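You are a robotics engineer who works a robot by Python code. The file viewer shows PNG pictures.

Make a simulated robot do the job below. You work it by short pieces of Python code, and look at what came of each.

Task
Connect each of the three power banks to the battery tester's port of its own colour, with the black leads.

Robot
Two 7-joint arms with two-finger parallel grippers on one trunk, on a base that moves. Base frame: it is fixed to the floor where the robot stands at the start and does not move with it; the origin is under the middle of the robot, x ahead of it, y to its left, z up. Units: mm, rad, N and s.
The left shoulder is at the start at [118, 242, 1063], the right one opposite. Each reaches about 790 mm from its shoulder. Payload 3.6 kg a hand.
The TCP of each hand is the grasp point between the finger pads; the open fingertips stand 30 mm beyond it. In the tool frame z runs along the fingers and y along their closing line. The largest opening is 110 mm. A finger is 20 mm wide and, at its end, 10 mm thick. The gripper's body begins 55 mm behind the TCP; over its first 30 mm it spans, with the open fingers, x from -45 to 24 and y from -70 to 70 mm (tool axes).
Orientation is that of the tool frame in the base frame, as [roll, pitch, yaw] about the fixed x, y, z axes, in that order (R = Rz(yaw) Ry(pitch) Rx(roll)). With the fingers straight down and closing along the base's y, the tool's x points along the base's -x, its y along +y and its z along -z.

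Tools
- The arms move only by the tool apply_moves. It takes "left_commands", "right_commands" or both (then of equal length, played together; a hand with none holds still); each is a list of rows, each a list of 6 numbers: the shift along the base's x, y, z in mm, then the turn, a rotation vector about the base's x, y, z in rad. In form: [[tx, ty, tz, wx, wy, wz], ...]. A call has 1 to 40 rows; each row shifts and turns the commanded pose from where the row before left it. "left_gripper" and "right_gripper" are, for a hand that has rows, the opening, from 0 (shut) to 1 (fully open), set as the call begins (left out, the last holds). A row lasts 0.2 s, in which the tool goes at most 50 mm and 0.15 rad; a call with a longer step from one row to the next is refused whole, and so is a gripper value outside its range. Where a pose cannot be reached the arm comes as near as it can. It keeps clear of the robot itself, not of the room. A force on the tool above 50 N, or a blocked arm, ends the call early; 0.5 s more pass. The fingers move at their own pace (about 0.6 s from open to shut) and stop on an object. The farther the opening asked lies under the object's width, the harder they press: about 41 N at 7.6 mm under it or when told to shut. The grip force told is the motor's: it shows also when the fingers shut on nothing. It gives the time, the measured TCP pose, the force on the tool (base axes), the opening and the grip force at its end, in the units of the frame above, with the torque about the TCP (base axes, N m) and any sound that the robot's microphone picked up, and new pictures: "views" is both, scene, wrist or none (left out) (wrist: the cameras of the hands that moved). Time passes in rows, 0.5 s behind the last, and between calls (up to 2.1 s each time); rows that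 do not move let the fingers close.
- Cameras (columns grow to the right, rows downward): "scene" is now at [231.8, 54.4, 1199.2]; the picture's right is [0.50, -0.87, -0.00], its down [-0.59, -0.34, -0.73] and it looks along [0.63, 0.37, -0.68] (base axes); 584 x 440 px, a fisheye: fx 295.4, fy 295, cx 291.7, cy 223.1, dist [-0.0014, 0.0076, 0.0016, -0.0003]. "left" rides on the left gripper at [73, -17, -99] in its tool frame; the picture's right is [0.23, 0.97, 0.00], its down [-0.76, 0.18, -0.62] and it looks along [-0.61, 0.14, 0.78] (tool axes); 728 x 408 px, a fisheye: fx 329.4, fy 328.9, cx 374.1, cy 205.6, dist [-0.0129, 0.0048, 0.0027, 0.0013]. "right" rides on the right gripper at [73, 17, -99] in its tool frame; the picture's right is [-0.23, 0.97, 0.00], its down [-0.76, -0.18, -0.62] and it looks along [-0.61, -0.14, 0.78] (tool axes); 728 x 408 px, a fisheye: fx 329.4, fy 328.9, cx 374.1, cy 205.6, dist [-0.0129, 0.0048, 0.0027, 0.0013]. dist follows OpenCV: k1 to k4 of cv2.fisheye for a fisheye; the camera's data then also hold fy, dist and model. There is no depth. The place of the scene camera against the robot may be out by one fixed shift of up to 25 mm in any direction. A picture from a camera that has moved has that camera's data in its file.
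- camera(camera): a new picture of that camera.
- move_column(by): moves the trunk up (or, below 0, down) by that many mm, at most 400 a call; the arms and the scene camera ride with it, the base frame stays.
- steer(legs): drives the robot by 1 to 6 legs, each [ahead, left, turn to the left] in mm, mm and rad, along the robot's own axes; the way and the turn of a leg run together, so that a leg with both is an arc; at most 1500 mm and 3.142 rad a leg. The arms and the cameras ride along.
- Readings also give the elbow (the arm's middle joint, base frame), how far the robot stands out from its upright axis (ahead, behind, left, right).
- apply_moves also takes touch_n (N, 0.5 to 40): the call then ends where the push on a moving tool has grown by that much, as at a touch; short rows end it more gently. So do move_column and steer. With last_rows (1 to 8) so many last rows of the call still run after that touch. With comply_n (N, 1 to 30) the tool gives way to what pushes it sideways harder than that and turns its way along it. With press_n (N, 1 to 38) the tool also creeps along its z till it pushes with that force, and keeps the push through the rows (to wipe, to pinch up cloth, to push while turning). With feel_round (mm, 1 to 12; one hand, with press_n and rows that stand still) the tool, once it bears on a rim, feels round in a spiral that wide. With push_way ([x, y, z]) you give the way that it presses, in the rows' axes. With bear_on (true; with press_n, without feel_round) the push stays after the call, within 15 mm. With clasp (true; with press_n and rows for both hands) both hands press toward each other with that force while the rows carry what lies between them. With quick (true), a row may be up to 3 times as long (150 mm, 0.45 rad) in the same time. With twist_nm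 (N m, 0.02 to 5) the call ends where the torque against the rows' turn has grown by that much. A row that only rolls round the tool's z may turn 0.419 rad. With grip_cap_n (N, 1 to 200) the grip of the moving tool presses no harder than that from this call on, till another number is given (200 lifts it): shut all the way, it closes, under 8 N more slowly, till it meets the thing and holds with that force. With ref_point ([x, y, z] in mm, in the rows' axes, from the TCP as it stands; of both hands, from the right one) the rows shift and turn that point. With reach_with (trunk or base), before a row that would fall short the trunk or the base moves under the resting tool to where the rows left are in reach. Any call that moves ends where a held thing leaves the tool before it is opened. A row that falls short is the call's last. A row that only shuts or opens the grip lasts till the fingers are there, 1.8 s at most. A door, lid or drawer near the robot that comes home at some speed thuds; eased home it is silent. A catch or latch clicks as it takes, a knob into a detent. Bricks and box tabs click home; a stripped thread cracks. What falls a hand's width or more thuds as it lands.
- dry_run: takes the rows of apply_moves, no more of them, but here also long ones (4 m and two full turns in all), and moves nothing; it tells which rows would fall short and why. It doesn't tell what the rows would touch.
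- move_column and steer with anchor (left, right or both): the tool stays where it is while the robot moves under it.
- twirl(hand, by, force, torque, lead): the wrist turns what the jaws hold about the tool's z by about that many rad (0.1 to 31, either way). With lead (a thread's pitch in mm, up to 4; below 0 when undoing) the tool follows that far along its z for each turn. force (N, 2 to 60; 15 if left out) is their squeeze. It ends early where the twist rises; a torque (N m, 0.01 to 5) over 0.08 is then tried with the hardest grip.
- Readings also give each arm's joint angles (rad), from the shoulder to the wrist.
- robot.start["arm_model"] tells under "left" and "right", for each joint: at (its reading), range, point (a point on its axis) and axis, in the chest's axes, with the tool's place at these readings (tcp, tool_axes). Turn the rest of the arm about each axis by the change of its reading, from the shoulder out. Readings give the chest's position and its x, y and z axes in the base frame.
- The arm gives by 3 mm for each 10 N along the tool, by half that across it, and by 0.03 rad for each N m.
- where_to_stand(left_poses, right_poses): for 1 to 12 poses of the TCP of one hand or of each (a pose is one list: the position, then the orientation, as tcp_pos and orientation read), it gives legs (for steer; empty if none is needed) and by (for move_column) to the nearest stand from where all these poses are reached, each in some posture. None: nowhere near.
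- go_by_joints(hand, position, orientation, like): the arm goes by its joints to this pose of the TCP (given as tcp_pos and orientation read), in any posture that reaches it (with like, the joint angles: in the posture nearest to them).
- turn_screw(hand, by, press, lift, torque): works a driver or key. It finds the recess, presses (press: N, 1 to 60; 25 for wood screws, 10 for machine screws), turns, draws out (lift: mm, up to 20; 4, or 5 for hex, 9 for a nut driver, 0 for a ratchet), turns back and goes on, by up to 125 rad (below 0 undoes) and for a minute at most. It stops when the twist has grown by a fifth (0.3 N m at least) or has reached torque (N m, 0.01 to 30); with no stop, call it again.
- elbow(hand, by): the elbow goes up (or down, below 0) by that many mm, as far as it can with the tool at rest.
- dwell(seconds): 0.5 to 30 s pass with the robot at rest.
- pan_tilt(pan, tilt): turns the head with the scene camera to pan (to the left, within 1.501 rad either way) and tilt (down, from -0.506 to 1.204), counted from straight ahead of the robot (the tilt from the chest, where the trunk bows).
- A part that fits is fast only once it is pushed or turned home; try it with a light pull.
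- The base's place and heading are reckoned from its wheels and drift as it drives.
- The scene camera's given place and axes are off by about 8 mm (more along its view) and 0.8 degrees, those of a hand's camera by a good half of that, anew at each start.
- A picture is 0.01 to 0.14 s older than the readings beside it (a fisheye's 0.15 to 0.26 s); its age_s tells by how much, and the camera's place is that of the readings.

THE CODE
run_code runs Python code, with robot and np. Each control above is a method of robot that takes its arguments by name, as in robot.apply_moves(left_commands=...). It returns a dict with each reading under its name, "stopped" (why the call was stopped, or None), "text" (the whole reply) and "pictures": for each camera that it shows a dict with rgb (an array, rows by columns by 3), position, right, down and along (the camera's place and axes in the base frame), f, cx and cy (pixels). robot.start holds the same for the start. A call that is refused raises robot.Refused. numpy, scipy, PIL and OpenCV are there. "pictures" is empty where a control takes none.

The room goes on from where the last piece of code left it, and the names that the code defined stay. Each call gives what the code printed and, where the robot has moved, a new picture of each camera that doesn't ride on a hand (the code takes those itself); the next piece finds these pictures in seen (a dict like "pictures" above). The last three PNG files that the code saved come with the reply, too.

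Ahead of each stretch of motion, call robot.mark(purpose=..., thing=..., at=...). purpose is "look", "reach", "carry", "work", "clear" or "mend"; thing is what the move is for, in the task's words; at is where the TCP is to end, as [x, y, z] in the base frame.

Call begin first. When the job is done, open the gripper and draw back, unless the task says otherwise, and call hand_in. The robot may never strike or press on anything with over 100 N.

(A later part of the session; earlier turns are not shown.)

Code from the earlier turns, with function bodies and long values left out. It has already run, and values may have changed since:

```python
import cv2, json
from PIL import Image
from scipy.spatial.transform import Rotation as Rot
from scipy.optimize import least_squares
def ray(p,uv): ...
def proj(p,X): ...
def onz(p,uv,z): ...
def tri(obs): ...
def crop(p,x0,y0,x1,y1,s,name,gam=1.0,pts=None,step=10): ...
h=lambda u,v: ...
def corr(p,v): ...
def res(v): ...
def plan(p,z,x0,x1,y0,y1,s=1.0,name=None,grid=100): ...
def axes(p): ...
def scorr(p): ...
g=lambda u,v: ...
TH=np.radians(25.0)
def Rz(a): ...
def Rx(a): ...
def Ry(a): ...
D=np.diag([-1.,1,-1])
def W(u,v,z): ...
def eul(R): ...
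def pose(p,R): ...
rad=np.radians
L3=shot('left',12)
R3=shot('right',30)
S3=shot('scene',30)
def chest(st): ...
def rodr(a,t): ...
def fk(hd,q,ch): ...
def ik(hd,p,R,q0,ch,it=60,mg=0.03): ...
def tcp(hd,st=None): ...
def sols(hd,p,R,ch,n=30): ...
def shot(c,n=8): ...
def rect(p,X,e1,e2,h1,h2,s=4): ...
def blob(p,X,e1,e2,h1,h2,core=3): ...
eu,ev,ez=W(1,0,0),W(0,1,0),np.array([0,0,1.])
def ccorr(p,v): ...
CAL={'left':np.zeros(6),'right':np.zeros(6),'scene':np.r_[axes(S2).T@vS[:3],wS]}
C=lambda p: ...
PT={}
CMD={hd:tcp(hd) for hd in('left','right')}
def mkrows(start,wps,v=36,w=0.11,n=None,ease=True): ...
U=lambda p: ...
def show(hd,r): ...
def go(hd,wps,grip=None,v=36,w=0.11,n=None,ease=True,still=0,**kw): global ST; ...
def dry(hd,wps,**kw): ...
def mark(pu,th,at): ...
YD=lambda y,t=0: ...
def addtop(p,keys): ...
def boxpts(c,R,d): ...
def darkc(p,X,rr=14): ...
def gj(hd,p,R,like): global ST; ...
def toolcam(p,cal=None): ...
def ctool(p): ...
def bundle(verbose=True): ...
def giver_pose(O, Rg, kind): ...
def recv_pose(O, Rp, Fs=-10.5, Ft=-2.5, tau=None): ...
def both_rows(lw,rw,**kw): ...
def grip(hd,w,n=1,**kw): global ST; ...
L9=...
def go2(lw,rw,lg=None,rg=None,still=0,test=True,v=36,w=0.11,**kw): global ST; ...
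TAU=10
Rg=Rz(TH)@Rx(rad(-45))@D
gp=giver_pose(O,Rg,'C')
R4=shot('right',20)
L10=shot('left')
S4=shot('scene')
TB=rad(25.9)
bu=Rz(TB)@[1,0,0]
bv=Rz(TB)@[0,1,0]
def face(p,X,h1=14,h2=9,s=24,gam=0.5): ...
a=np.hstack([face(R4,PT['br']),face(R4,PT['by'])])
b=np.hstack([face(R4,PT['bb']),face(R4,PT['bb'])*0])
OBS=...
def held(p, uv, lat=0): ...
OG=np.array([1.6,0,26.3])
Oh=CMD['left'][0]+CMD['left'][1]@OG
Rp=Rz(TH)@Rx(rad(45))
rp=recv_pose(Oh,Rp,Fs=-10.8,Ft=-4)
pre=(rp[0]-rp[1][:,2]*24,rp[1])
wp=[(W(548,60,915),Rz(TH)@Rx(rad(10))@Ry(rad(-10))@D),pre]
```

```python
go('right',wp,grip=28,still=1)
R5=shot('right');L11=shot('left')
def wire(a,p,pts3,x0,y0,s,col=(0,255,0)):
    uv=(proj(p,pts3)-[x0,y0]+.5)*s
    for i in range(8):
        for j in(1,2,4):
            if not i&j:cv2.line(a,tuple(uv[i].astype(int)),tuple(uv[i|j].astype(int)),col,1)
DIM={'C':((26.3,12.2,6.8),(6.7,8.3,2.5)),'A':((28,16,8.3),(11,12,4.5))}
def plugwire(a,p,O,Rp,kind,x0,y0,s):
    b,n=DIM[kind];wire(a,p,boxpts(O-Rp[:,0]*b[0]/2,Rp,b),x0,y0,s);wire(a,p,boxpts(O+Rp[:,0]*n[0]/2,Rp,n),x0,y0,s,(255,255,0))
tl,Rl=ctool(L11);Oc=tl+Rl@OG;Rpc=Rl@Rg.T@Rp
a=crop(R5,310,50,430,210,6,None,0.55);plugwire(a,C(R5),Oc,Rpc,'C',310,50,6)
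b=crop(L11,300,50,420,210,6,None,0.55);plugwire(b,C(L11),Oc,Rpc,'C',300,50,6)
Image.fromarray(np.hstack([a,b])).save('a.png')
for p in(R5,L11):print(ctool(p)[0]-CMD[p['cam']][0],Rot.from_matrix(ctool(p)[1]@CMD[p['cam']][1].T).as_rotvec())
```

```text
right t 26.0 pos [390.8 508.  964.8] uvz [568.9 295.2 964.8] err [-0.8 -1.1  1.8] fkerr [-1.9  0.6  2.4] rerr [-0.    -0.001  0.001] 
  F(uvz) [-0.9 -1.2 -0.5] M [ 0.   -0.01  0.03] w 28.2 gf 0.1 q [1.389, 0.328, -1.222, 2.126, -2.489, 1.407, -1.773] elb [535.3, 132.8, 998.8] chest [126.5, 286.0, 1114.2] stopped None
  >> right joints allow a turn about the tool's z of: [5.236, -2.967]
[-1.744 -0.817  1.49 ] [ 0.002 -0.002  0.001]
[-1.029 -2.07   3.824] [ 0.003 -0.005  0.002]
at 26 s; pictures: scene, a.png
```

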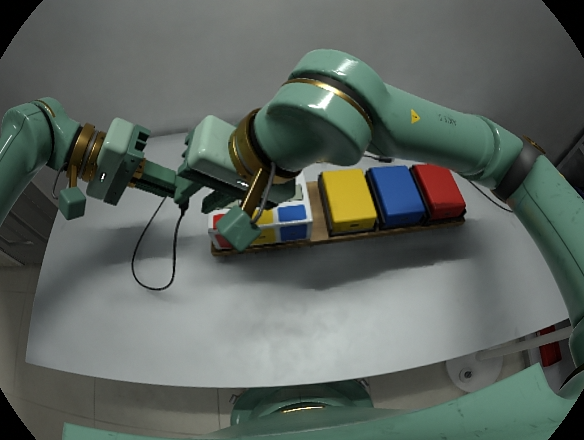

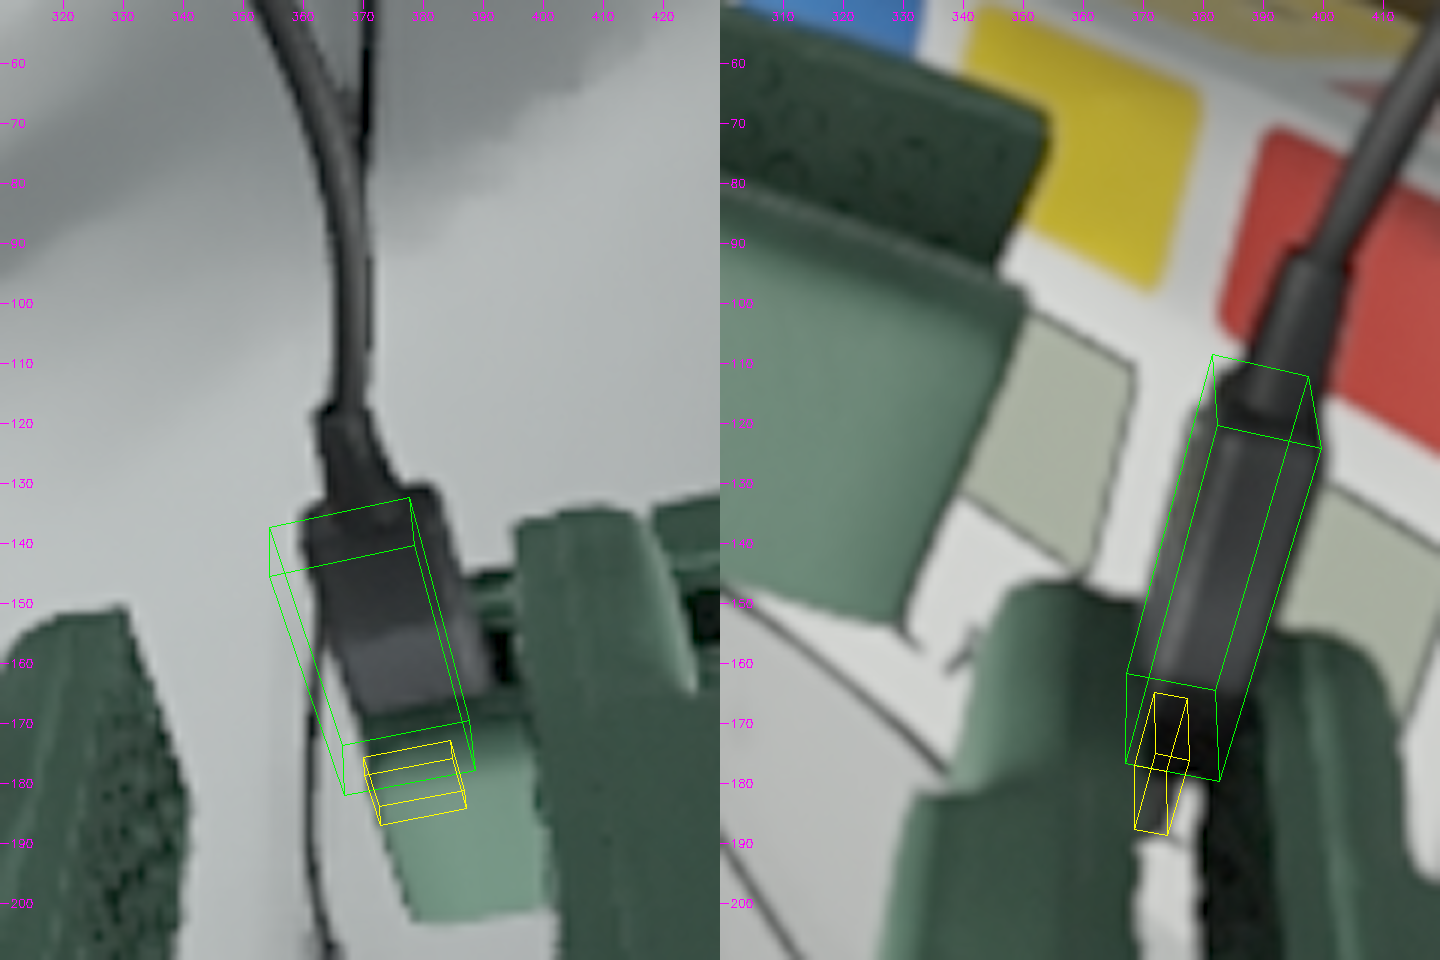

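```python
def inrecv(pg,pr,og,rear_r,fing,kind):
    # rear_r: pixel of the middle of the body's rear lower edge in the receiver's picture; fing: [(tool point of receiver, pixel in giver's picture)]
    tg,Rg_=ctool(pg);tr,Rr_=ctool(pr);L,Wd,T=DIM[kind][0]
    up=Rg_[:,1]*np.sign(-Rr_[:,2]@Rg_[:,1]);a=-Rg_[:,0];O=tg+Rg_@og
    def f(d):
        r=list(proj(C(pr),O-a*L-up*T/2-d)-rear_r)
        for X,uv in fing:r+=list(proj(C(pg),tr+d+Rr_@X)-uv)
        return np.r_[r,d/10]
    o=least_squares(f,np.zeros(3));print('delta',o.x,o.fun)
    return Rr_.T@(O-tr-o.x)
OG=np.array([2.3,0.5,25.2])
Or=inrecv(L11,R5,OG,(370.3,131.4),[(np.array([9.8,-14.9,29.8]),(355.5,68))],'C');print(Or)
want=rp[1].T@(Oh-rp[0]);print(want,Or-want)
```

```text
delta [-1.335 -4.379  1.859] [ 0.655  1.476 -0.899  0.95  -0.133 -0.438  0.186]
[-23.565   2.709  53.985]
[-21.331  -0.     27.936] [-2.234  2.709 26.048]
at 26 s; pictures: none, as the robot has not moved
```

```python
p=CMD['right'][0]+CMD['right'][1]@np.array([-1.5,2.6,25.5])
mark('reach','small plug of the left black lead',p)
go('right',[(p,CMD['right'][1])],v=6,touch_n=4)
R6=shot('right');L12=shot('left')
def pair(pr,pg,name='a.png',Or=None,Rrp=None,kind='C'):
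    a=crop(pr,310,60,430,220,6,None,0.55)
    if Or is not None:plugwire(a,toolcam(pr),Or,Rrp,kind,310,60,6)
    b=crop(pg,310,60,430,220,6,None,0.55);Image.fromarray(np.hstack([a,b])).save(name)
RRP=(Ry(-rad(TAU))@D).T
pair(R6,L12,Or=Or-[-1.5,2.6,25.5],Rrp=RRP)
```

```text
right t 28.3 pos [388.6 528.6 949.2] uvz [575.6 314.8 949.2] err [-0.2 -0.6  2. ] fkerr [-0.6  0.1  2.5] rerr [ 0.    -0.003 -0.001] 
  F(uvz) [-0.4  0.6 -0.3] M [-0.01  0.    0.02] w 28.2 gf 0.1 q [1.37, 0.278, -1.255, 2.056, -2.52, 1.372, -1.775] elb [527.3, 145.1, 992.5] chest [126.4, 286.1, 1114.2] stopped None
  >> right joints allow a turn about the tool's z of: [5.236, -2.967]
at 28 s; pictures: scene, a.png
```

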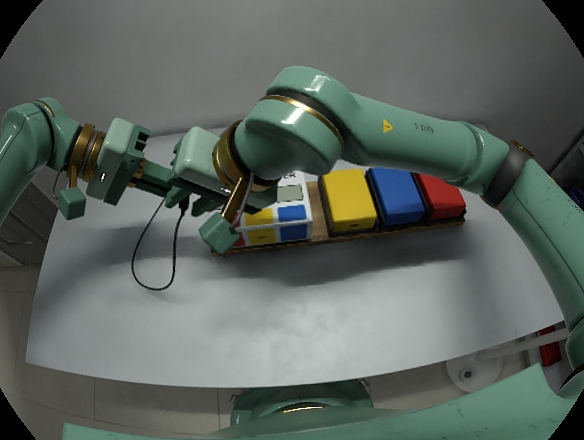

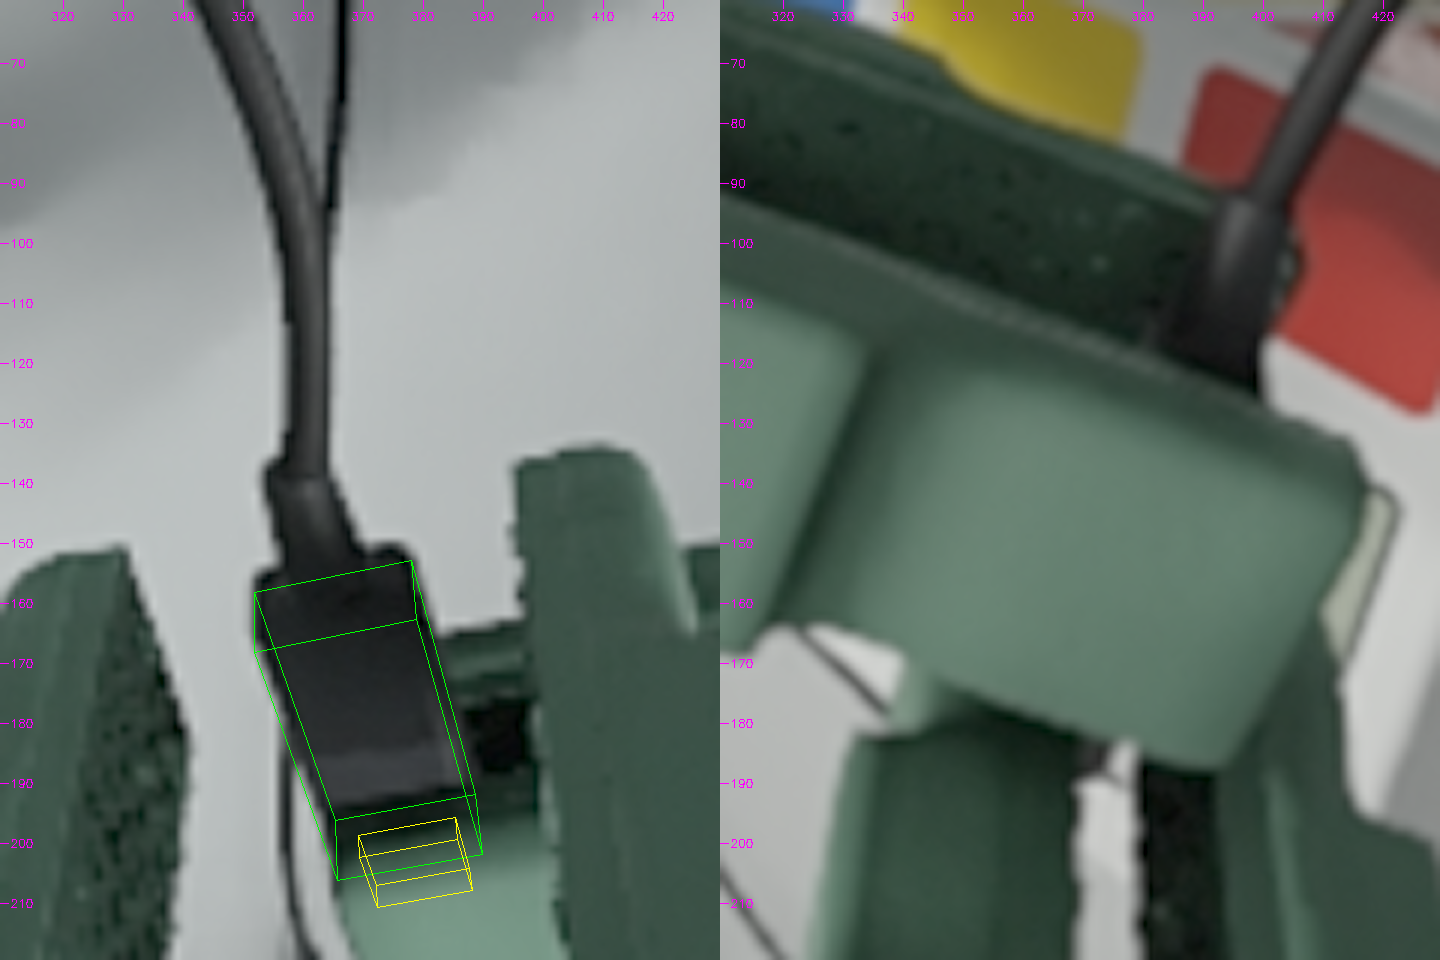

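```python
mark('carry','small plug of the left black lead',CMD['right'][0])
r=grip('right',0,n=1)
if 9<r['right_width']<14:
    r=grip('left',20)
R7=shot('right');L13=shot('left')
pair(R7,L13,Or=Or-[-1.5,2.6,25.5],Rrp=RRP)
```

```text
right t 28.9 pos [388.1 528.5 949.6] uvz [575.1 315.  949.6] err [-0.7 -0.7  2.4] fkerr [-1.8  0.1  3.5] rerr [-0.    -0.001 -0.001] 
  F(uvz) [ 0.9 -0.7 -0.8] M [-0.04  0.02 -0.03] w 11.5 gf 40.7 q [1.372, 0.276, -1.255, 2.058, -2.52, 1.374, -1.773] elb [531.0, 143.8, 993.5] chest [126.4, 286.1, 1114.2] stopped None
  >> left_mean force: [-0.55, 0.07, -0.01]
  >> right_mean force: [0.22, 0.0, 0.18]
  >> right joints allow a turn about the tool's z of: [5.236, -2.967]
left t 29.7 pos [397.9 571.  949.7] uvz [601.9 349.3 949.7] err [-0.3  1.3  1.7] fkerr [-1.1  0.8  3.6] rerr [ 0.002 -0.006  0.002] 
  F(uvz) [-0.4  0.5  0. ] M [-0.03  0.03 -0.01] w 19.7 gf 0.1 q [1.182, 0.983, -0.908, 2.096, 2.196, -1.41, 1.339] elb [82.5, 807.3, 1014.0] chest [126.4, 286.1, 1114.2] stopped None
  >> left_mean force: [-0.11, 0.17, 0.01]
  >> right_mean force: [0.07, 0.0, 0.2]
  >> left joints allow a turn about the tool's z of: [5.236, -1.92]
at 30 s; pictures: scene, a.png
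```

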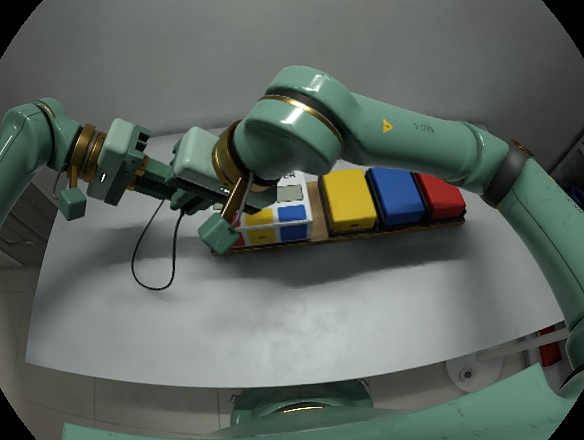

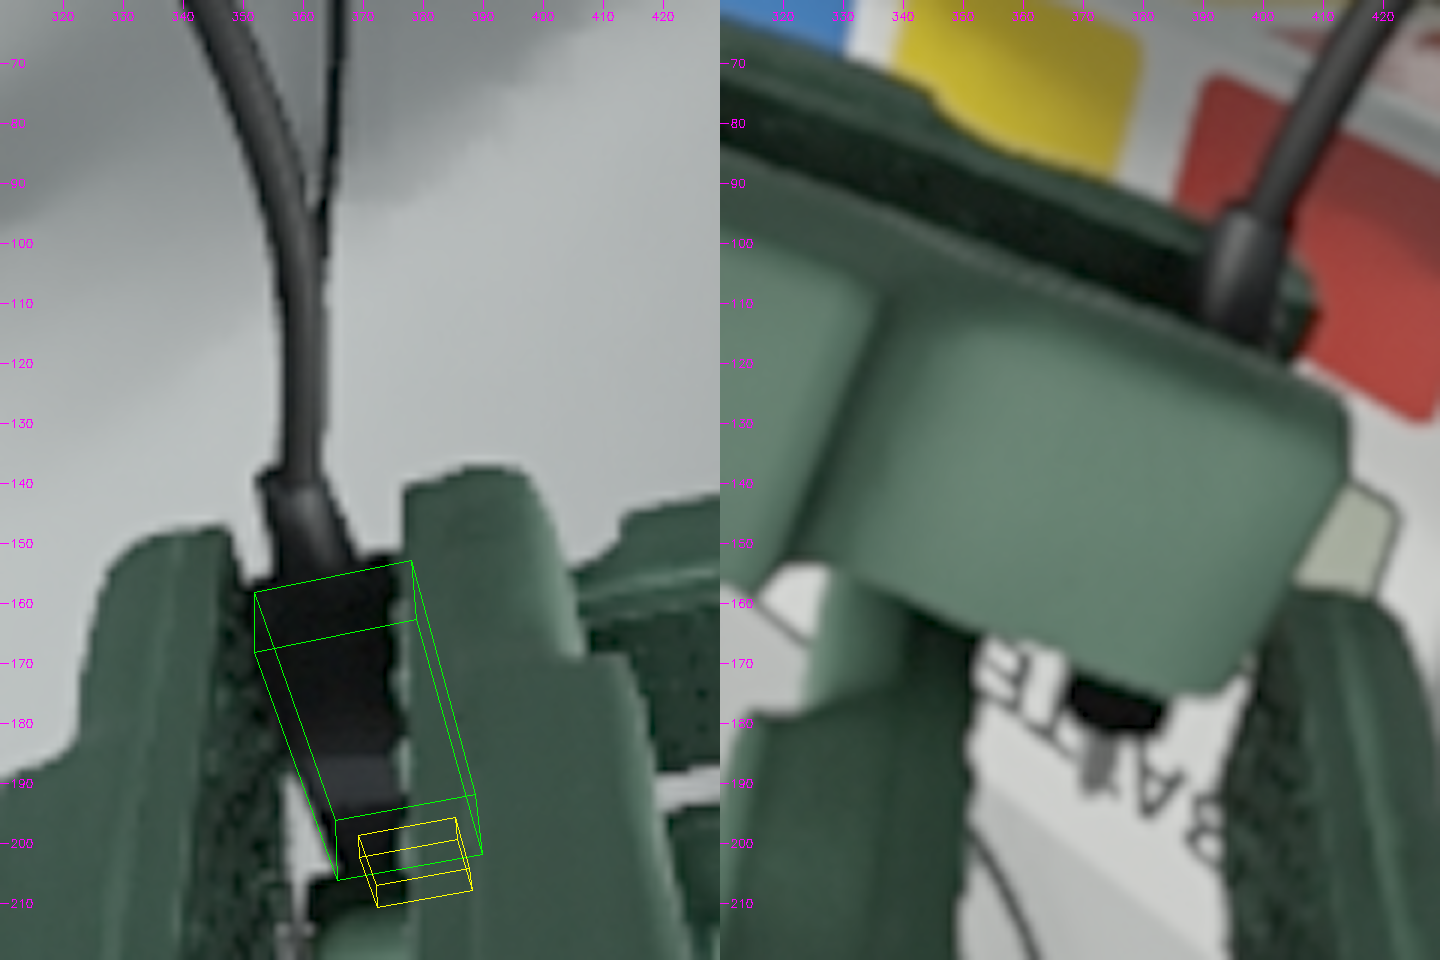

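```python
PT.setdefault('pr',PT['py']+bv*50);PT.setdefault('pb',PT['py']-bv*50)
OFF={'right':np.array([-1.5,-1,1.9]),'left':np.array([-.9,-1.7,2.7])}
OR=np.array([-21.6,0,28.3]);RI=Rz(TB)@Ry(-rad(TAU))@D
def inspose(hd,port,gap,kind):return port-bu*(DIM[kind][1][0]+gap)-RI@OR-OFF[hd]
pi=inspose('right',PT['pr'],7,'C');print(U(pi))
pl,Rl=CMD['left'];pr_,Rr=CMD['right']
lw=[(pl-Rl[:,2]*22+eu*6,Rl),(W(612,410,935),Rl),(W(612,415,870),Rz(TH)@Rx(rad(-50))@D)]
rw=[(pr_-eu*10,Rr),(W(535,300,900),Rz(TH)@Rx(rad(20))@Ry(-rad(TAU))@D),(pi-bu*10+ez*10,RI),(pi,RI)]
mark('carry','small plug of the left black lead to the red tester port',pi)
go2(lw,rw,v=20,w=.1,still=1)
R8=shot('right');L14=shot('left')
crop(R8,0,0,728,408,2,'a.png',0.7,step=50,pts=[proj(C(R8),PT[k]) for k in('pr','pb','py')]);crop(L14,0,0,728,408,2,'b.png',0.7,step=50,pts=[proj(C(L14),PT[k]) for k in('pr','pb','py')])
```

```text
[535.533 287.526 849.909]
left t 32.4 pos [378.9 635.7 871.9] uvz [612.1 416.  871.9] err [-0.4  0.9  1.9] fkerr [-0.4 -0.4  2.1] rerr [-0.    -0.001  0.003] 
  F(uvz) [-0.5 -0.5 -0.7] M [-0.01  0.02  0.02] w 19.7 gf 0.0 q [0.901, 1.098, -0.834, 1.916, 2.304, -1.3, 0.85] elb [31.0, 804.0, 992.7] chest [127.2, 284.8, 1112.6] stopped None
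  >> left joints allow a turn about the tool's z of: [4.712, -2.269]
  >> right joints allow a turn about the tool's z of: [5.061, -1.396]
right t 32.4 pos [364.  484.5 851.3] uvz [534.7 285.3 851.3] err [ 0.2 -2.4  1.4] fkerr [ 0.2 -1.8  2.7] rerr [ 0.003 -0.002  0.002] 
  F(uvz) [-0.7 -0.   0.1] M [-0.01 -0.02  0.  ] w 11.5 gf 41.2 q [1.679, -0.031, -1.698, 1.841, -2.48, 1.866, -1.845] elb [511.0, 246.7, 1070.6] chest [127.2, 284.8, 1112.6] stopped None
  >> left joints allow a turn about the tool's z of: [4.712, -2.269]
  >> right joints allow a turn about the tool's z of: [5.061, -1.396]
at 32 s; pictures: scene, a.png, b.png
```

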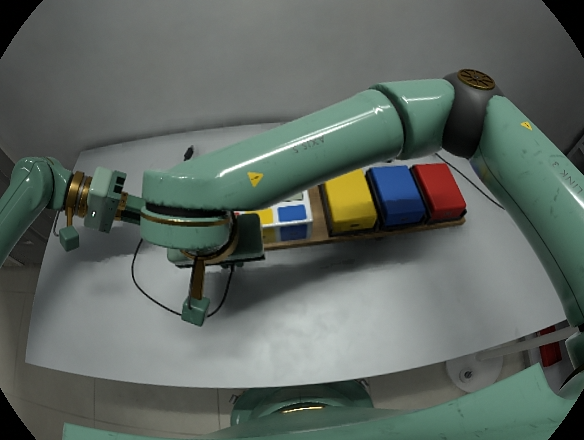

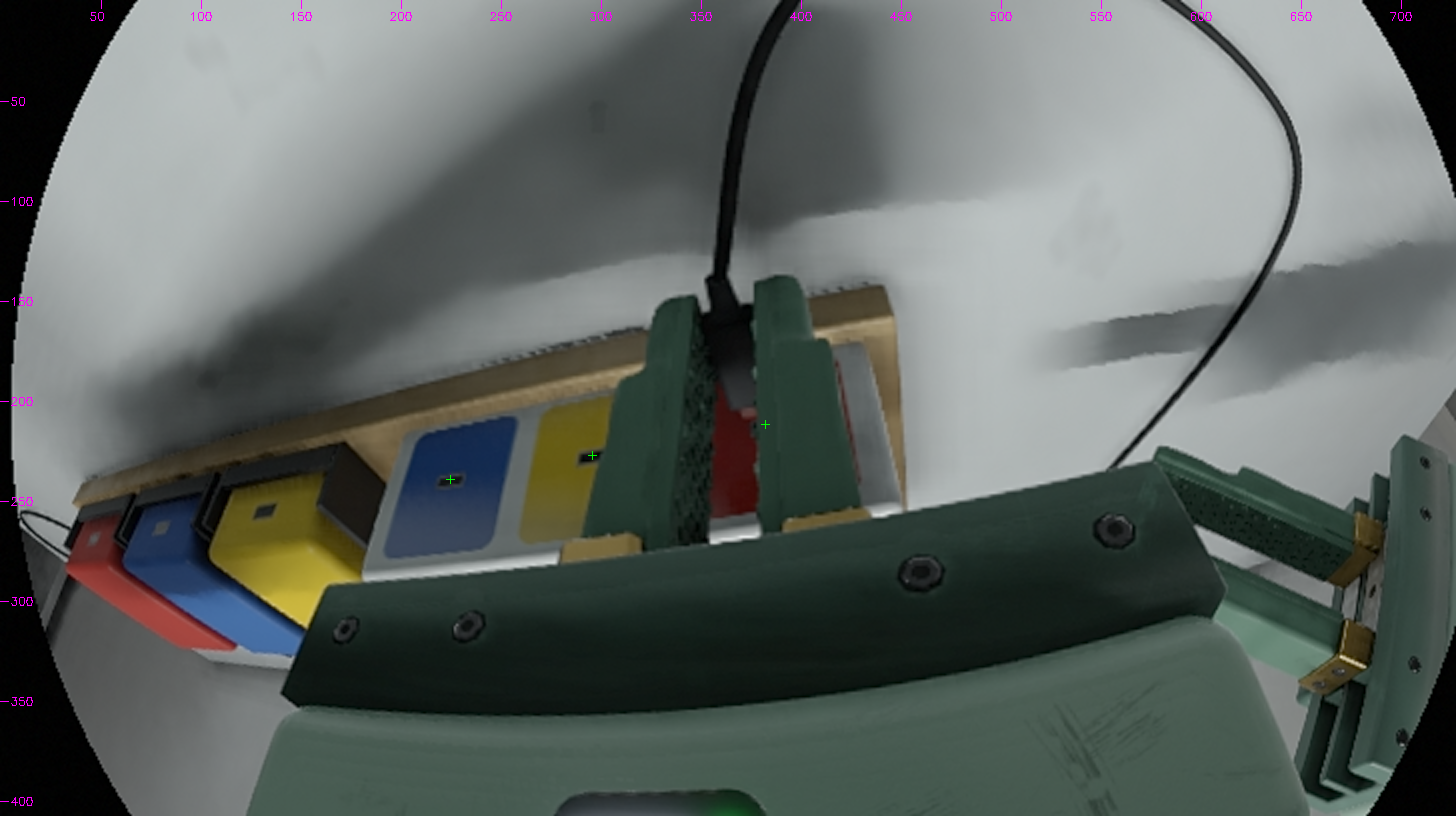

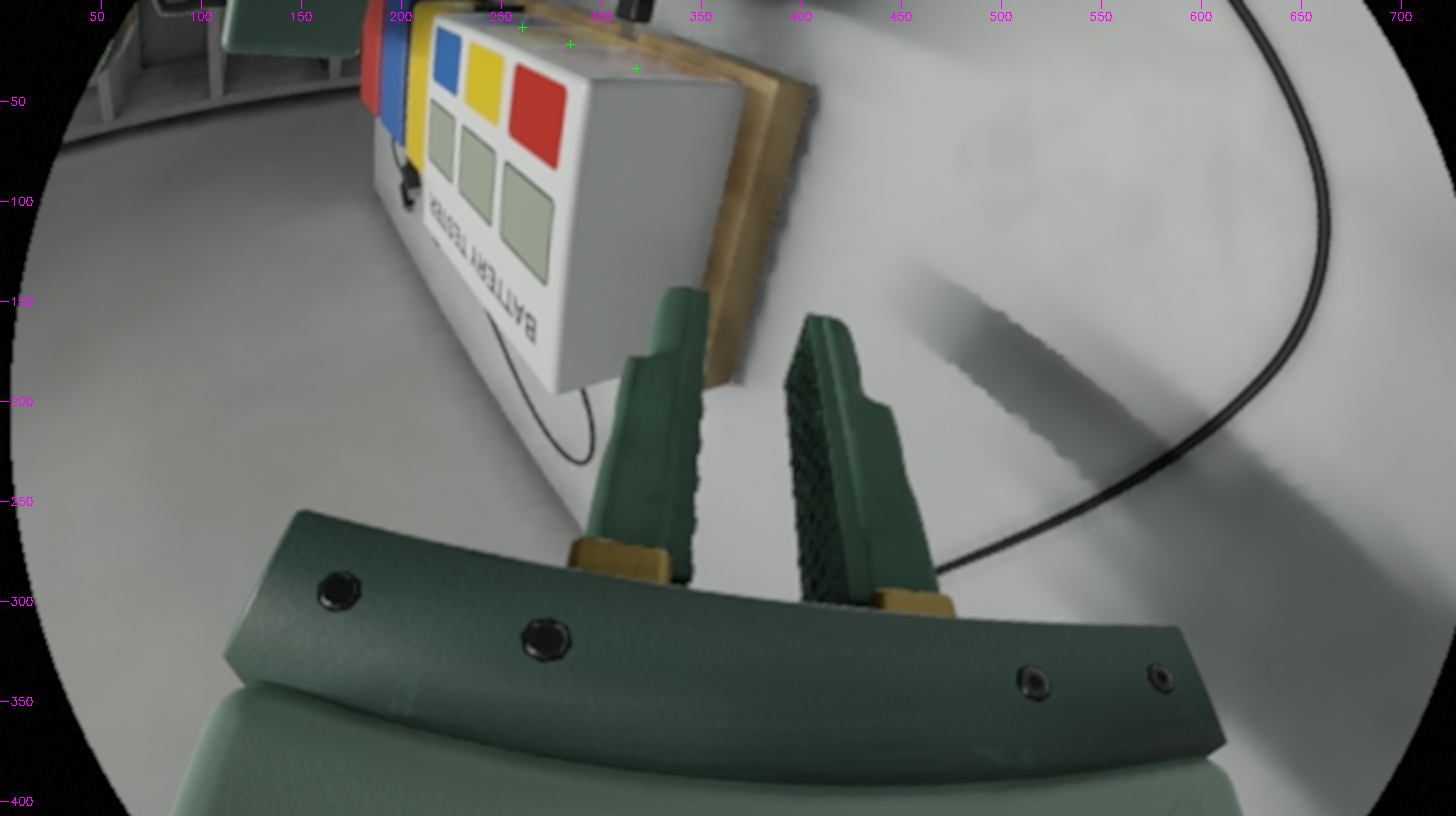

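```python
R8=shot('right',20);L14=shot('left',20)
addtop(L14,['tr','tb','ty','lb','ly','lr'])
tr_,Rr_=ctool(R8);Oc=tr_+Rr_@OR;Rpc=Rr_@RRP
print(tr_-CMD['right'][0],Rot.from_matrix(Rr_@RI.T).as_rotvec())
a=crop(R8,350,180,400,230,14,None,0.55);a2=a.copy();plugwire(a2,C(R8),Oc,Rpc,'C',350,180,14);wire(a2,C(R8),boxpts(PT['pr'],Rz(TB),(0,9,3.2)),350,180,14,(0,255,255))
b=crop(L14,293,0,343,50,14,None,0.8);b2=b.copy();plugwire(b2,C(L14),Oc,Rpc,'C',293,0,14);wire(b2,C(L14),boxpts(PT['pr'],Rz(TB),(0,9,3.2)),293,0,14,(0,255,255))
Image.fromarray(np.hstack([a,b])).save('a.png');Image.fromarray(np.hstack([a2,b2])).save('b.png')
Image.fromarray(np.vstack([np.hstack([face(R8,PT['pb']),face(R8,PT['py'])]),np.hstack([face(R8,PT['pr']),face(R8,PT['by'])])])).save('c.png')
```

```text
tr [-0.5 -1.8 -0. ] 1074; tb [-0.9 -3.   0. ] 1057; ty [-0.7 -2.1 -0. ] 1042; lb [ 0.  -3.1 -0. ] 1412; ly [-0.  -2.4  0. ] 1394; lr [ 0.2 -2.  -0. ] 1394; 
[-1.835 -1.166  4.621] [ 0.002 -0.003  0.002]
at 32 s; pictures: a.png, b.png, c.png
```

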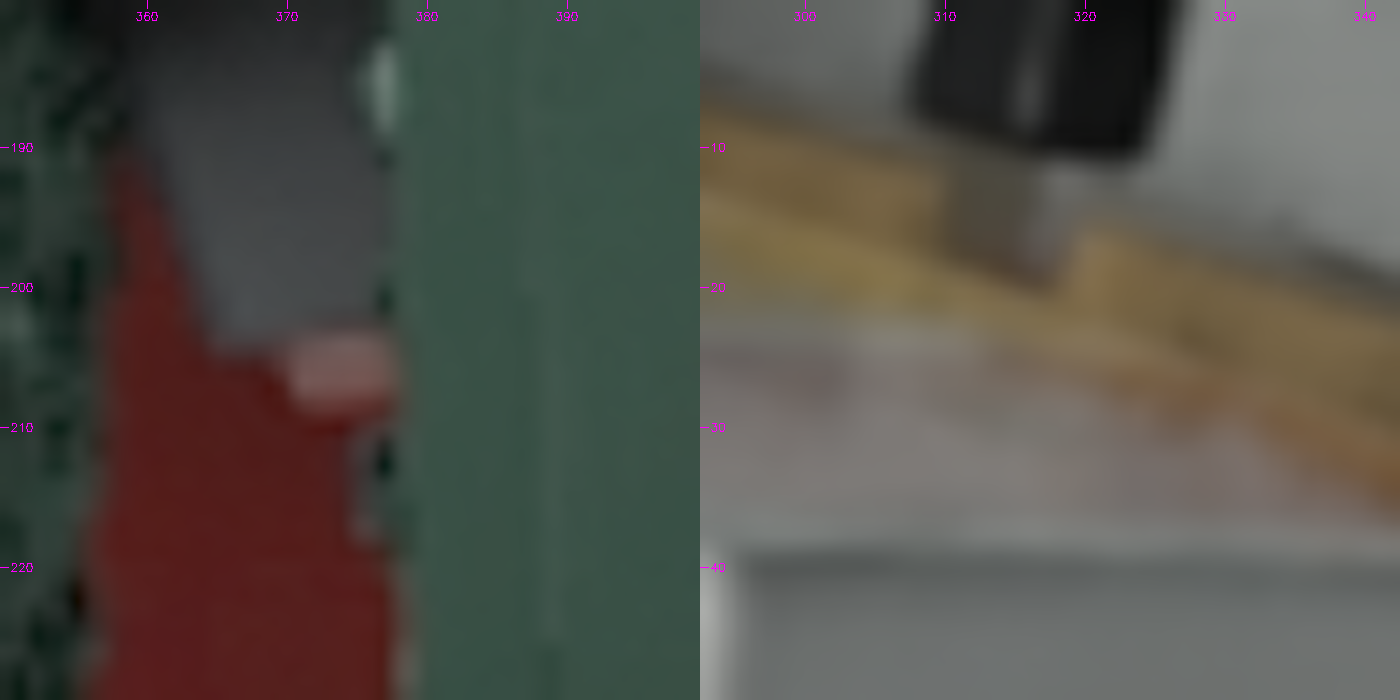

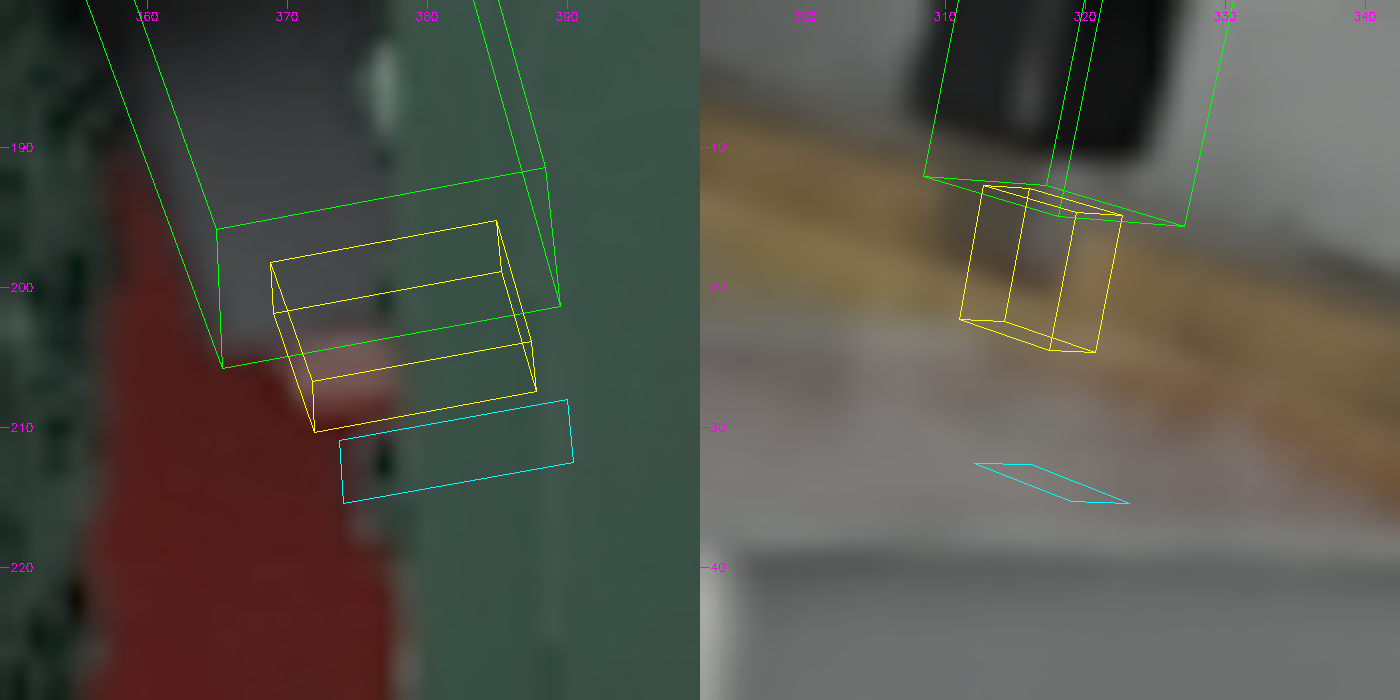

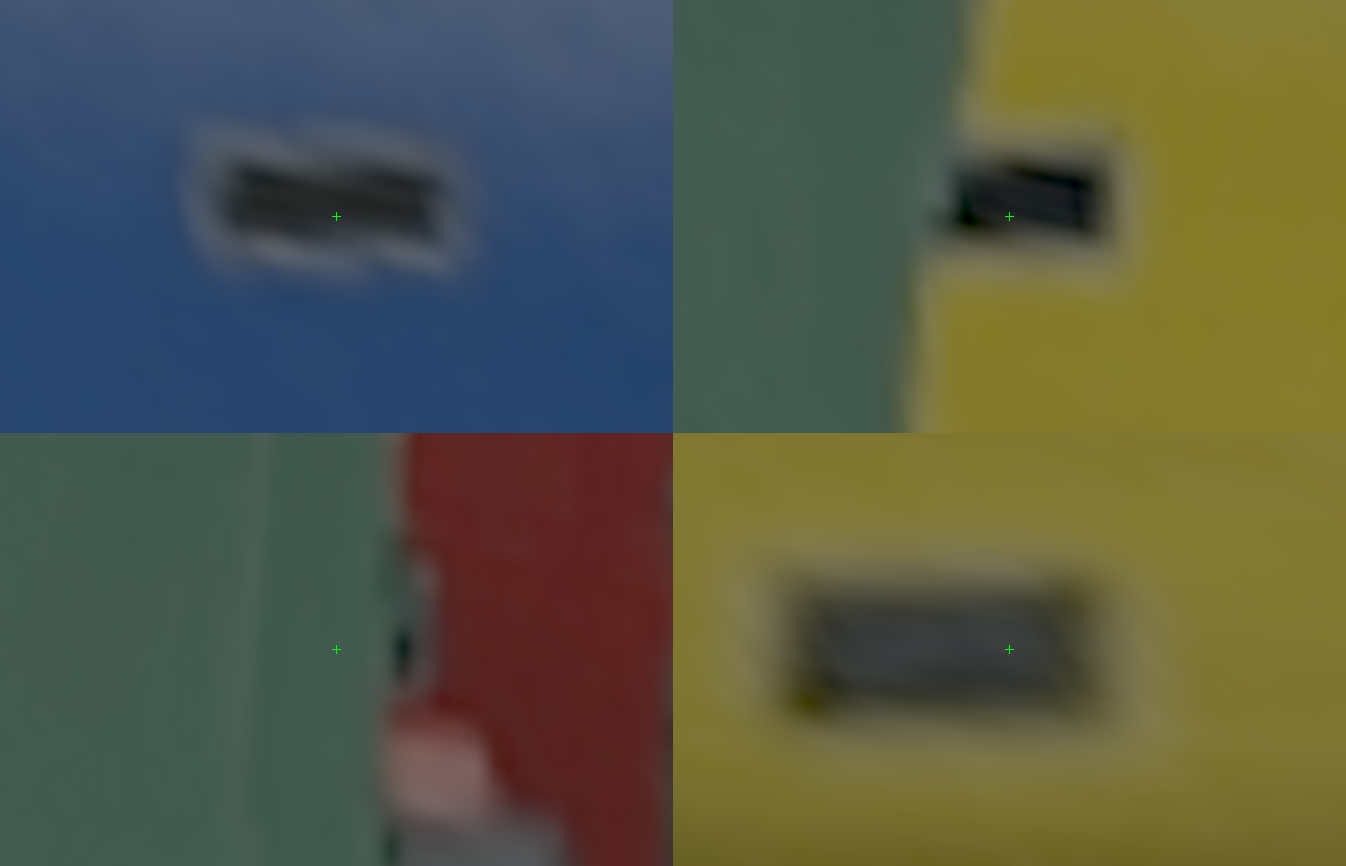

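```python
def Cd(p):return ccorr(p,CAL[p['cam']]+p.get('d',np.zeros(6)))
def addface(p,k,dv,dz,sg=.3):OBS.append((p,k,proj(C(p),PT[k]+bv*dv+ez*dz),sg))
addface(R8,'pb',.15,.65);addface(R8,'py',.55,.75);addface(R8,'pr',1.2,.9,.6);addface(R8,'by',2.6,0)
OBS+=[(R8,'bb',np.array(h(163,527)),.7),(R8,'br',np.array(h(94.5,539)),.7)]
OBS+=[(R8,'O1',proj(C(R8),Oc)+[-.8,-.8],.4),(L14,'O1',proj(C(L14),Oc)+[-2.2,-4.5],.4)]
OBS+=[(R8,'Tfr',np.array(h(361,580)),1),(L14,'Tfr',np.array(h(433,15)),.8),(L10,'Tfr',np.array(h(603,58)),.8),(R3,'Tfr',np.array(h(1249,190)),.8),(S3,'Tfr',np.array(g(762,525)),.8)]
OBS+=[(R8,'Bfl',np.array(h(884,286)),1),(L14,'Bfl',np.array(h(811,86)),1),(L10,'Bfl',np.array(h(1029,180)),1),(L3,'Bfl',np.array(h(243,177)),1)]
bundle()
B=lambda x:Rz(-TB)@np.array(x,float)
print(B(PT['pr']-PT['O1']),[B(PT[k]) for k in('pr','py','pb','by','bb','br','Tfr')])
tt,RR=ctool(ccorr(R8,R8['d']));print(RR.T@(PT['O1']-tt),tt-CMD['right'][0])
```

```text
left [-1.355 -5.713  1.101 -0.003  0.01   0.001] [0.379 0.532 0.716 0.003 0.002 0.001]
right [ 1.722 -0.81  -5.758 -0.001  0.01   0.001] [0.465 0.658 0.696 0.003 0.003 0.002]
scene [-11.638 -17.087 -17.392  -0.004  -0.014   0.006] [1.946 2.092 1.569 0.005 0.004 0.003]
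cost 40.54970355591644 dof 172 [ 9.798  0.885 29.493]
A1 [572.  697.3 791.1] [813.1 390.2 791.1] [1.8 2.9 2. ]
A1f [586.7 699.3 797.4] [827.2 385.8 797.4] [1.8 1.2 2.4]
A2 [725.8 304.5 791.1] [786.5 -30.7 791.1] [1.9 1.2 1.9]
A3 [760.4 200.1 791.1] [ 773.7 -140.   791.1] [2.4 1.3 2. ]
Bfl [376.6 536.7 785.7] [568.1 327.2 785.7] [0.8 0.7 1.2]
C1 [578.  657.9 789.2] [801.8 352.  789.2] [1.8 2.6 1.9]
C1f [592.  659.4 794.2] [815.2 347.4 794.2] [2.5 0.9 3.4]
C1r [564.7 656.4 795.1] [789.2 356.3 795.1] [1.7 0.7 2.7]
C2 [688.  291.7 789.2] [746.8 -26.4 789.2] [1.7 1.1 1.9]
C3 [796.9 187.4 789.2] [ 801.5 -166.9  789.2] [2.7 1.3 2. ]
O1 [385.2 495.3 831.2] [558.4 286.1 831.2] [0.6 0.6 0.8]
Tbl [481.8 575.8 861.2] [680.  318.3 861.2] [0.7 0.5 0.9]
Tbr [549.7 434.2 861.9] [681.7 161.1 861.9] [0.7 0.8 0.8]
Tfr [454.2 386.5 860.9] [575.  158.4 860.9] [0.9 0.8 0.9]
bb [526.5 243.9 826.1] [580.2  -1.5 826.1] [0.8 0.7 0.9]
br [565.6 163.  826.3] [581.5 -91.3 826.3] [1.  0.6 1. ]
by [487.  323.7 826.8] [578.2  87.6 826.8] [0.6 0.7 0.8]
lb [490.2 436.5 862. ] [628.8 188.5 862. ] [0.6 0.5 0.8]
lr [446.6 526.5 862. ] [627.3 288.4 862. ] [0.6 0.5 0.8]
ly [468.4 481.5 862. ] [628.  238.4 862. ] [0.6 0.5 0.8]
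pb [441.5 412.1 829.1] [574.3 186.9 829.1] [1.2 0.6 1. ]
pr [397.7 502.9 829.1] [573.  287.7 829.1] [1.1 0.8 1.1]
py [419.7 457.4 829.1] [573.7 237.2 829.1] [0.9 0.6 1. ]
tb [456.6 420.2 861.8] [591.4 187.8 861.8] [0.6 0.6 0.8]
tr [413.1 510.2 861.7] [590.  287.9 861.7] [0.6 0.5 0.8]
ty [434.9 465.2 861.7] [590.7 237.8 861.7] [0.6 0.5 0.8]
scene [-0.043  0.082 -0.02   0.    -0.    -0.   ] rms 0.23 worst Tbr 0.64
right [ 0.172 -0.016 -0.605  0.     0.002  0.001] rms 0.37 worst Tfr 1.34
left [-0.218 -0.109 -0.349  0.001 -0.002  0.   ] rms 0.64 worst Bfl 2.47
left [ 0.     0.044  0.537  0.001 -0.001 -0.   ] rms 0.24 worst Tbr 0.61
left [ 0.047 -0.672 -0.334  0.     0.001  0.001] rms 0.44 worst Tbl 0.91
left [ 0.185  0.035 -0.092 -0.     0.     0.   ] rms 0.13 worst C1r 0.19
left [ 0.508  0.398 -0.278 -0.     0.001  0.001] rms 0.59 worst Bfl 1.56
scene [ 0.029 -0.09   0.049  0.     0.     0.   ] rms 0.04 worst tr 0.09
right [-0.147  0.319  0.203 -0.001 -0.     0.   ] rms 0.15 worst Tbr 0.4
left [ 0.107  0.501  0.594 -0.003  0.001 -0.001] rms 0.14 worst tb 0.34
right [-1.034  0.047  0.015 -0.    -0.002  0.   ] rms 0.49 worst Tfr 1.62
[14.606  1.356 -2.057] [array([577.43 , 278.663, 829.124]), array([577.392, 228.154, 829.062]), array([577.158, 177.895, 829.13 ]), array([579.49 ,  78.502, 826.774]), array([580.139, -10.614, 826.126]), array([ 580.037, -100.438,  826.332]), array([577.37 , 149.302, 860.919])]
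[-20.678  -0.257  27.451] [-1.486 -2.391  4.617]
at 32 s; pictures: none, as the robot has not moved
```

```python
p0=CMD['right'][0].copy();home=p0+Rz(TB)@np.array([14.6,1.4,-2.05]);rd0=(tcp('right')[0]-p0)
mark('work','small plug into the red tester port',home)
r=go('right',[(home-bu*11,RI),(home-bu*4,RI)],v=2,touch_n=3,still=2)
print(B(tcp('right')[0]-rd0-home))
R9=shot('right');L15=shot('left')
Image.fromarray(np.hstack([crop(R9,350,180,400,230,14,None,0.55),crop(L15,293,0,343,50,14,None,0.8)])).save('a.png');print(B(ctool(R9)[0]-ctool(R8)[0]))
```

```text
right t 34.2 pos [367.6 489.9 850.4] uvz [540.2 288.6 850.4] err [-5.2 -2.9  2.5] fkerr [-5.7 -3.1  2.3] rerr [ 0.003 -0.002  0.002] 
  F(uvz) [-0.1  0.3 -0.2] M [-0.01 -0.03  0.03] w 11.5 gf 40.8 q [1.677, -0.037, -1.702, 1.817, -2.475, 1.852, -1.859] elb [508.9, 244.1, 1069.4] chest [127.4, 284.9, 1112.6] stopped stopped in row 7 (right hand): the force on the tool changed by as much as was asked; the commanded pose now lies on the row's line, as far along as the tool got
  >> right joints allow a turn about the tool's z of: [5.061, -1.396]
  >> stopped in row 7 (right hand): the force on the tool changed by as much as was asked; the commanded pose now lies on the row's line, as far along as the tool got
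[-9.003  1.885  1.15 ]
[ 5.931  1.692 -2.9  ]
at 34 s; pictures: scene, a.png
```

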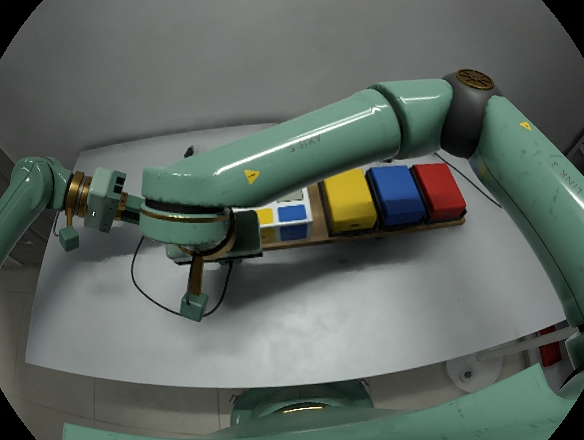

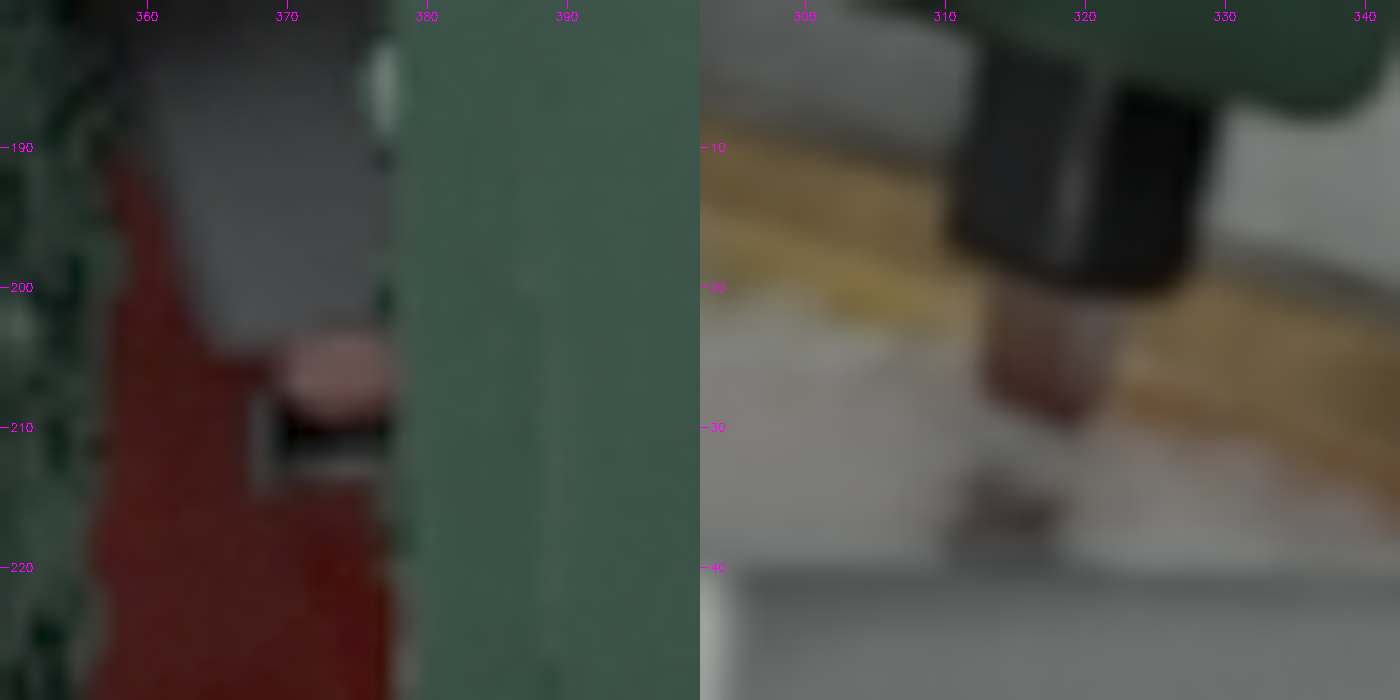

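```python
def f(d):return np.r_[proj(Cd(L14),PT['O1']+d)-proj(Cd(L14),PT['O1'])-[2.8,9.8],proj(Cd(R8),PT['pr']-d)-proj(Cd(R8),PT['pr'])-[-7,-3.2]]
o_=least_squares(f,np.zeros(3));print(B(o_.x),o_.fun,'remain',B(PT['pr']-PT['O1']-o_.x))
print(np.cumsum([B(x[:3]) for x in mkrows((p0,RI),[(home-bu*11,RI),(home-bu*4,RI)],v=2)],0))
q=Cd(R8);q['position']=q['position']+o_.x;q['rgb']=R9['rgb']
a=crop(R9,350,180,400,230,14,None,0.55);plugwire(a,q,PT['O1']+o_.x,Rpc,'C',350,180,14);wire(a,q,boxpts(PT['pr'],Rz(TB),(0,9,3.2)),350,180,14,(0,255,255))
b=crop(R9,195,210,245,260,14,None,0.55);wire(b,q,boxpts(PT['pb'],Rz(TB),(0,9,3.2)),195,210,14,(0,255,255))
Image.fromarray(np.hstack([a,b])).save('a.png')
```

```text
[ 6.127  2.603 -2.056] [ 0.274 -0.136  0.053 -0.241] remain [ 8.478 -1.246 -0.   ]
[[ 0.636  0.35  -0.543]
 [ 1.975  0.942 -1.528]
 [ 3.812  1.439 -2.05 ]
 [ 5.791  1.678 -2.05 ]
 [ 7.941  1.698 -2.05 ]
 [ 9.695  1.541 -2.05 ]
 [10.6    1.4   -2.05 ]]
at 34 s; pictures: a.png
```

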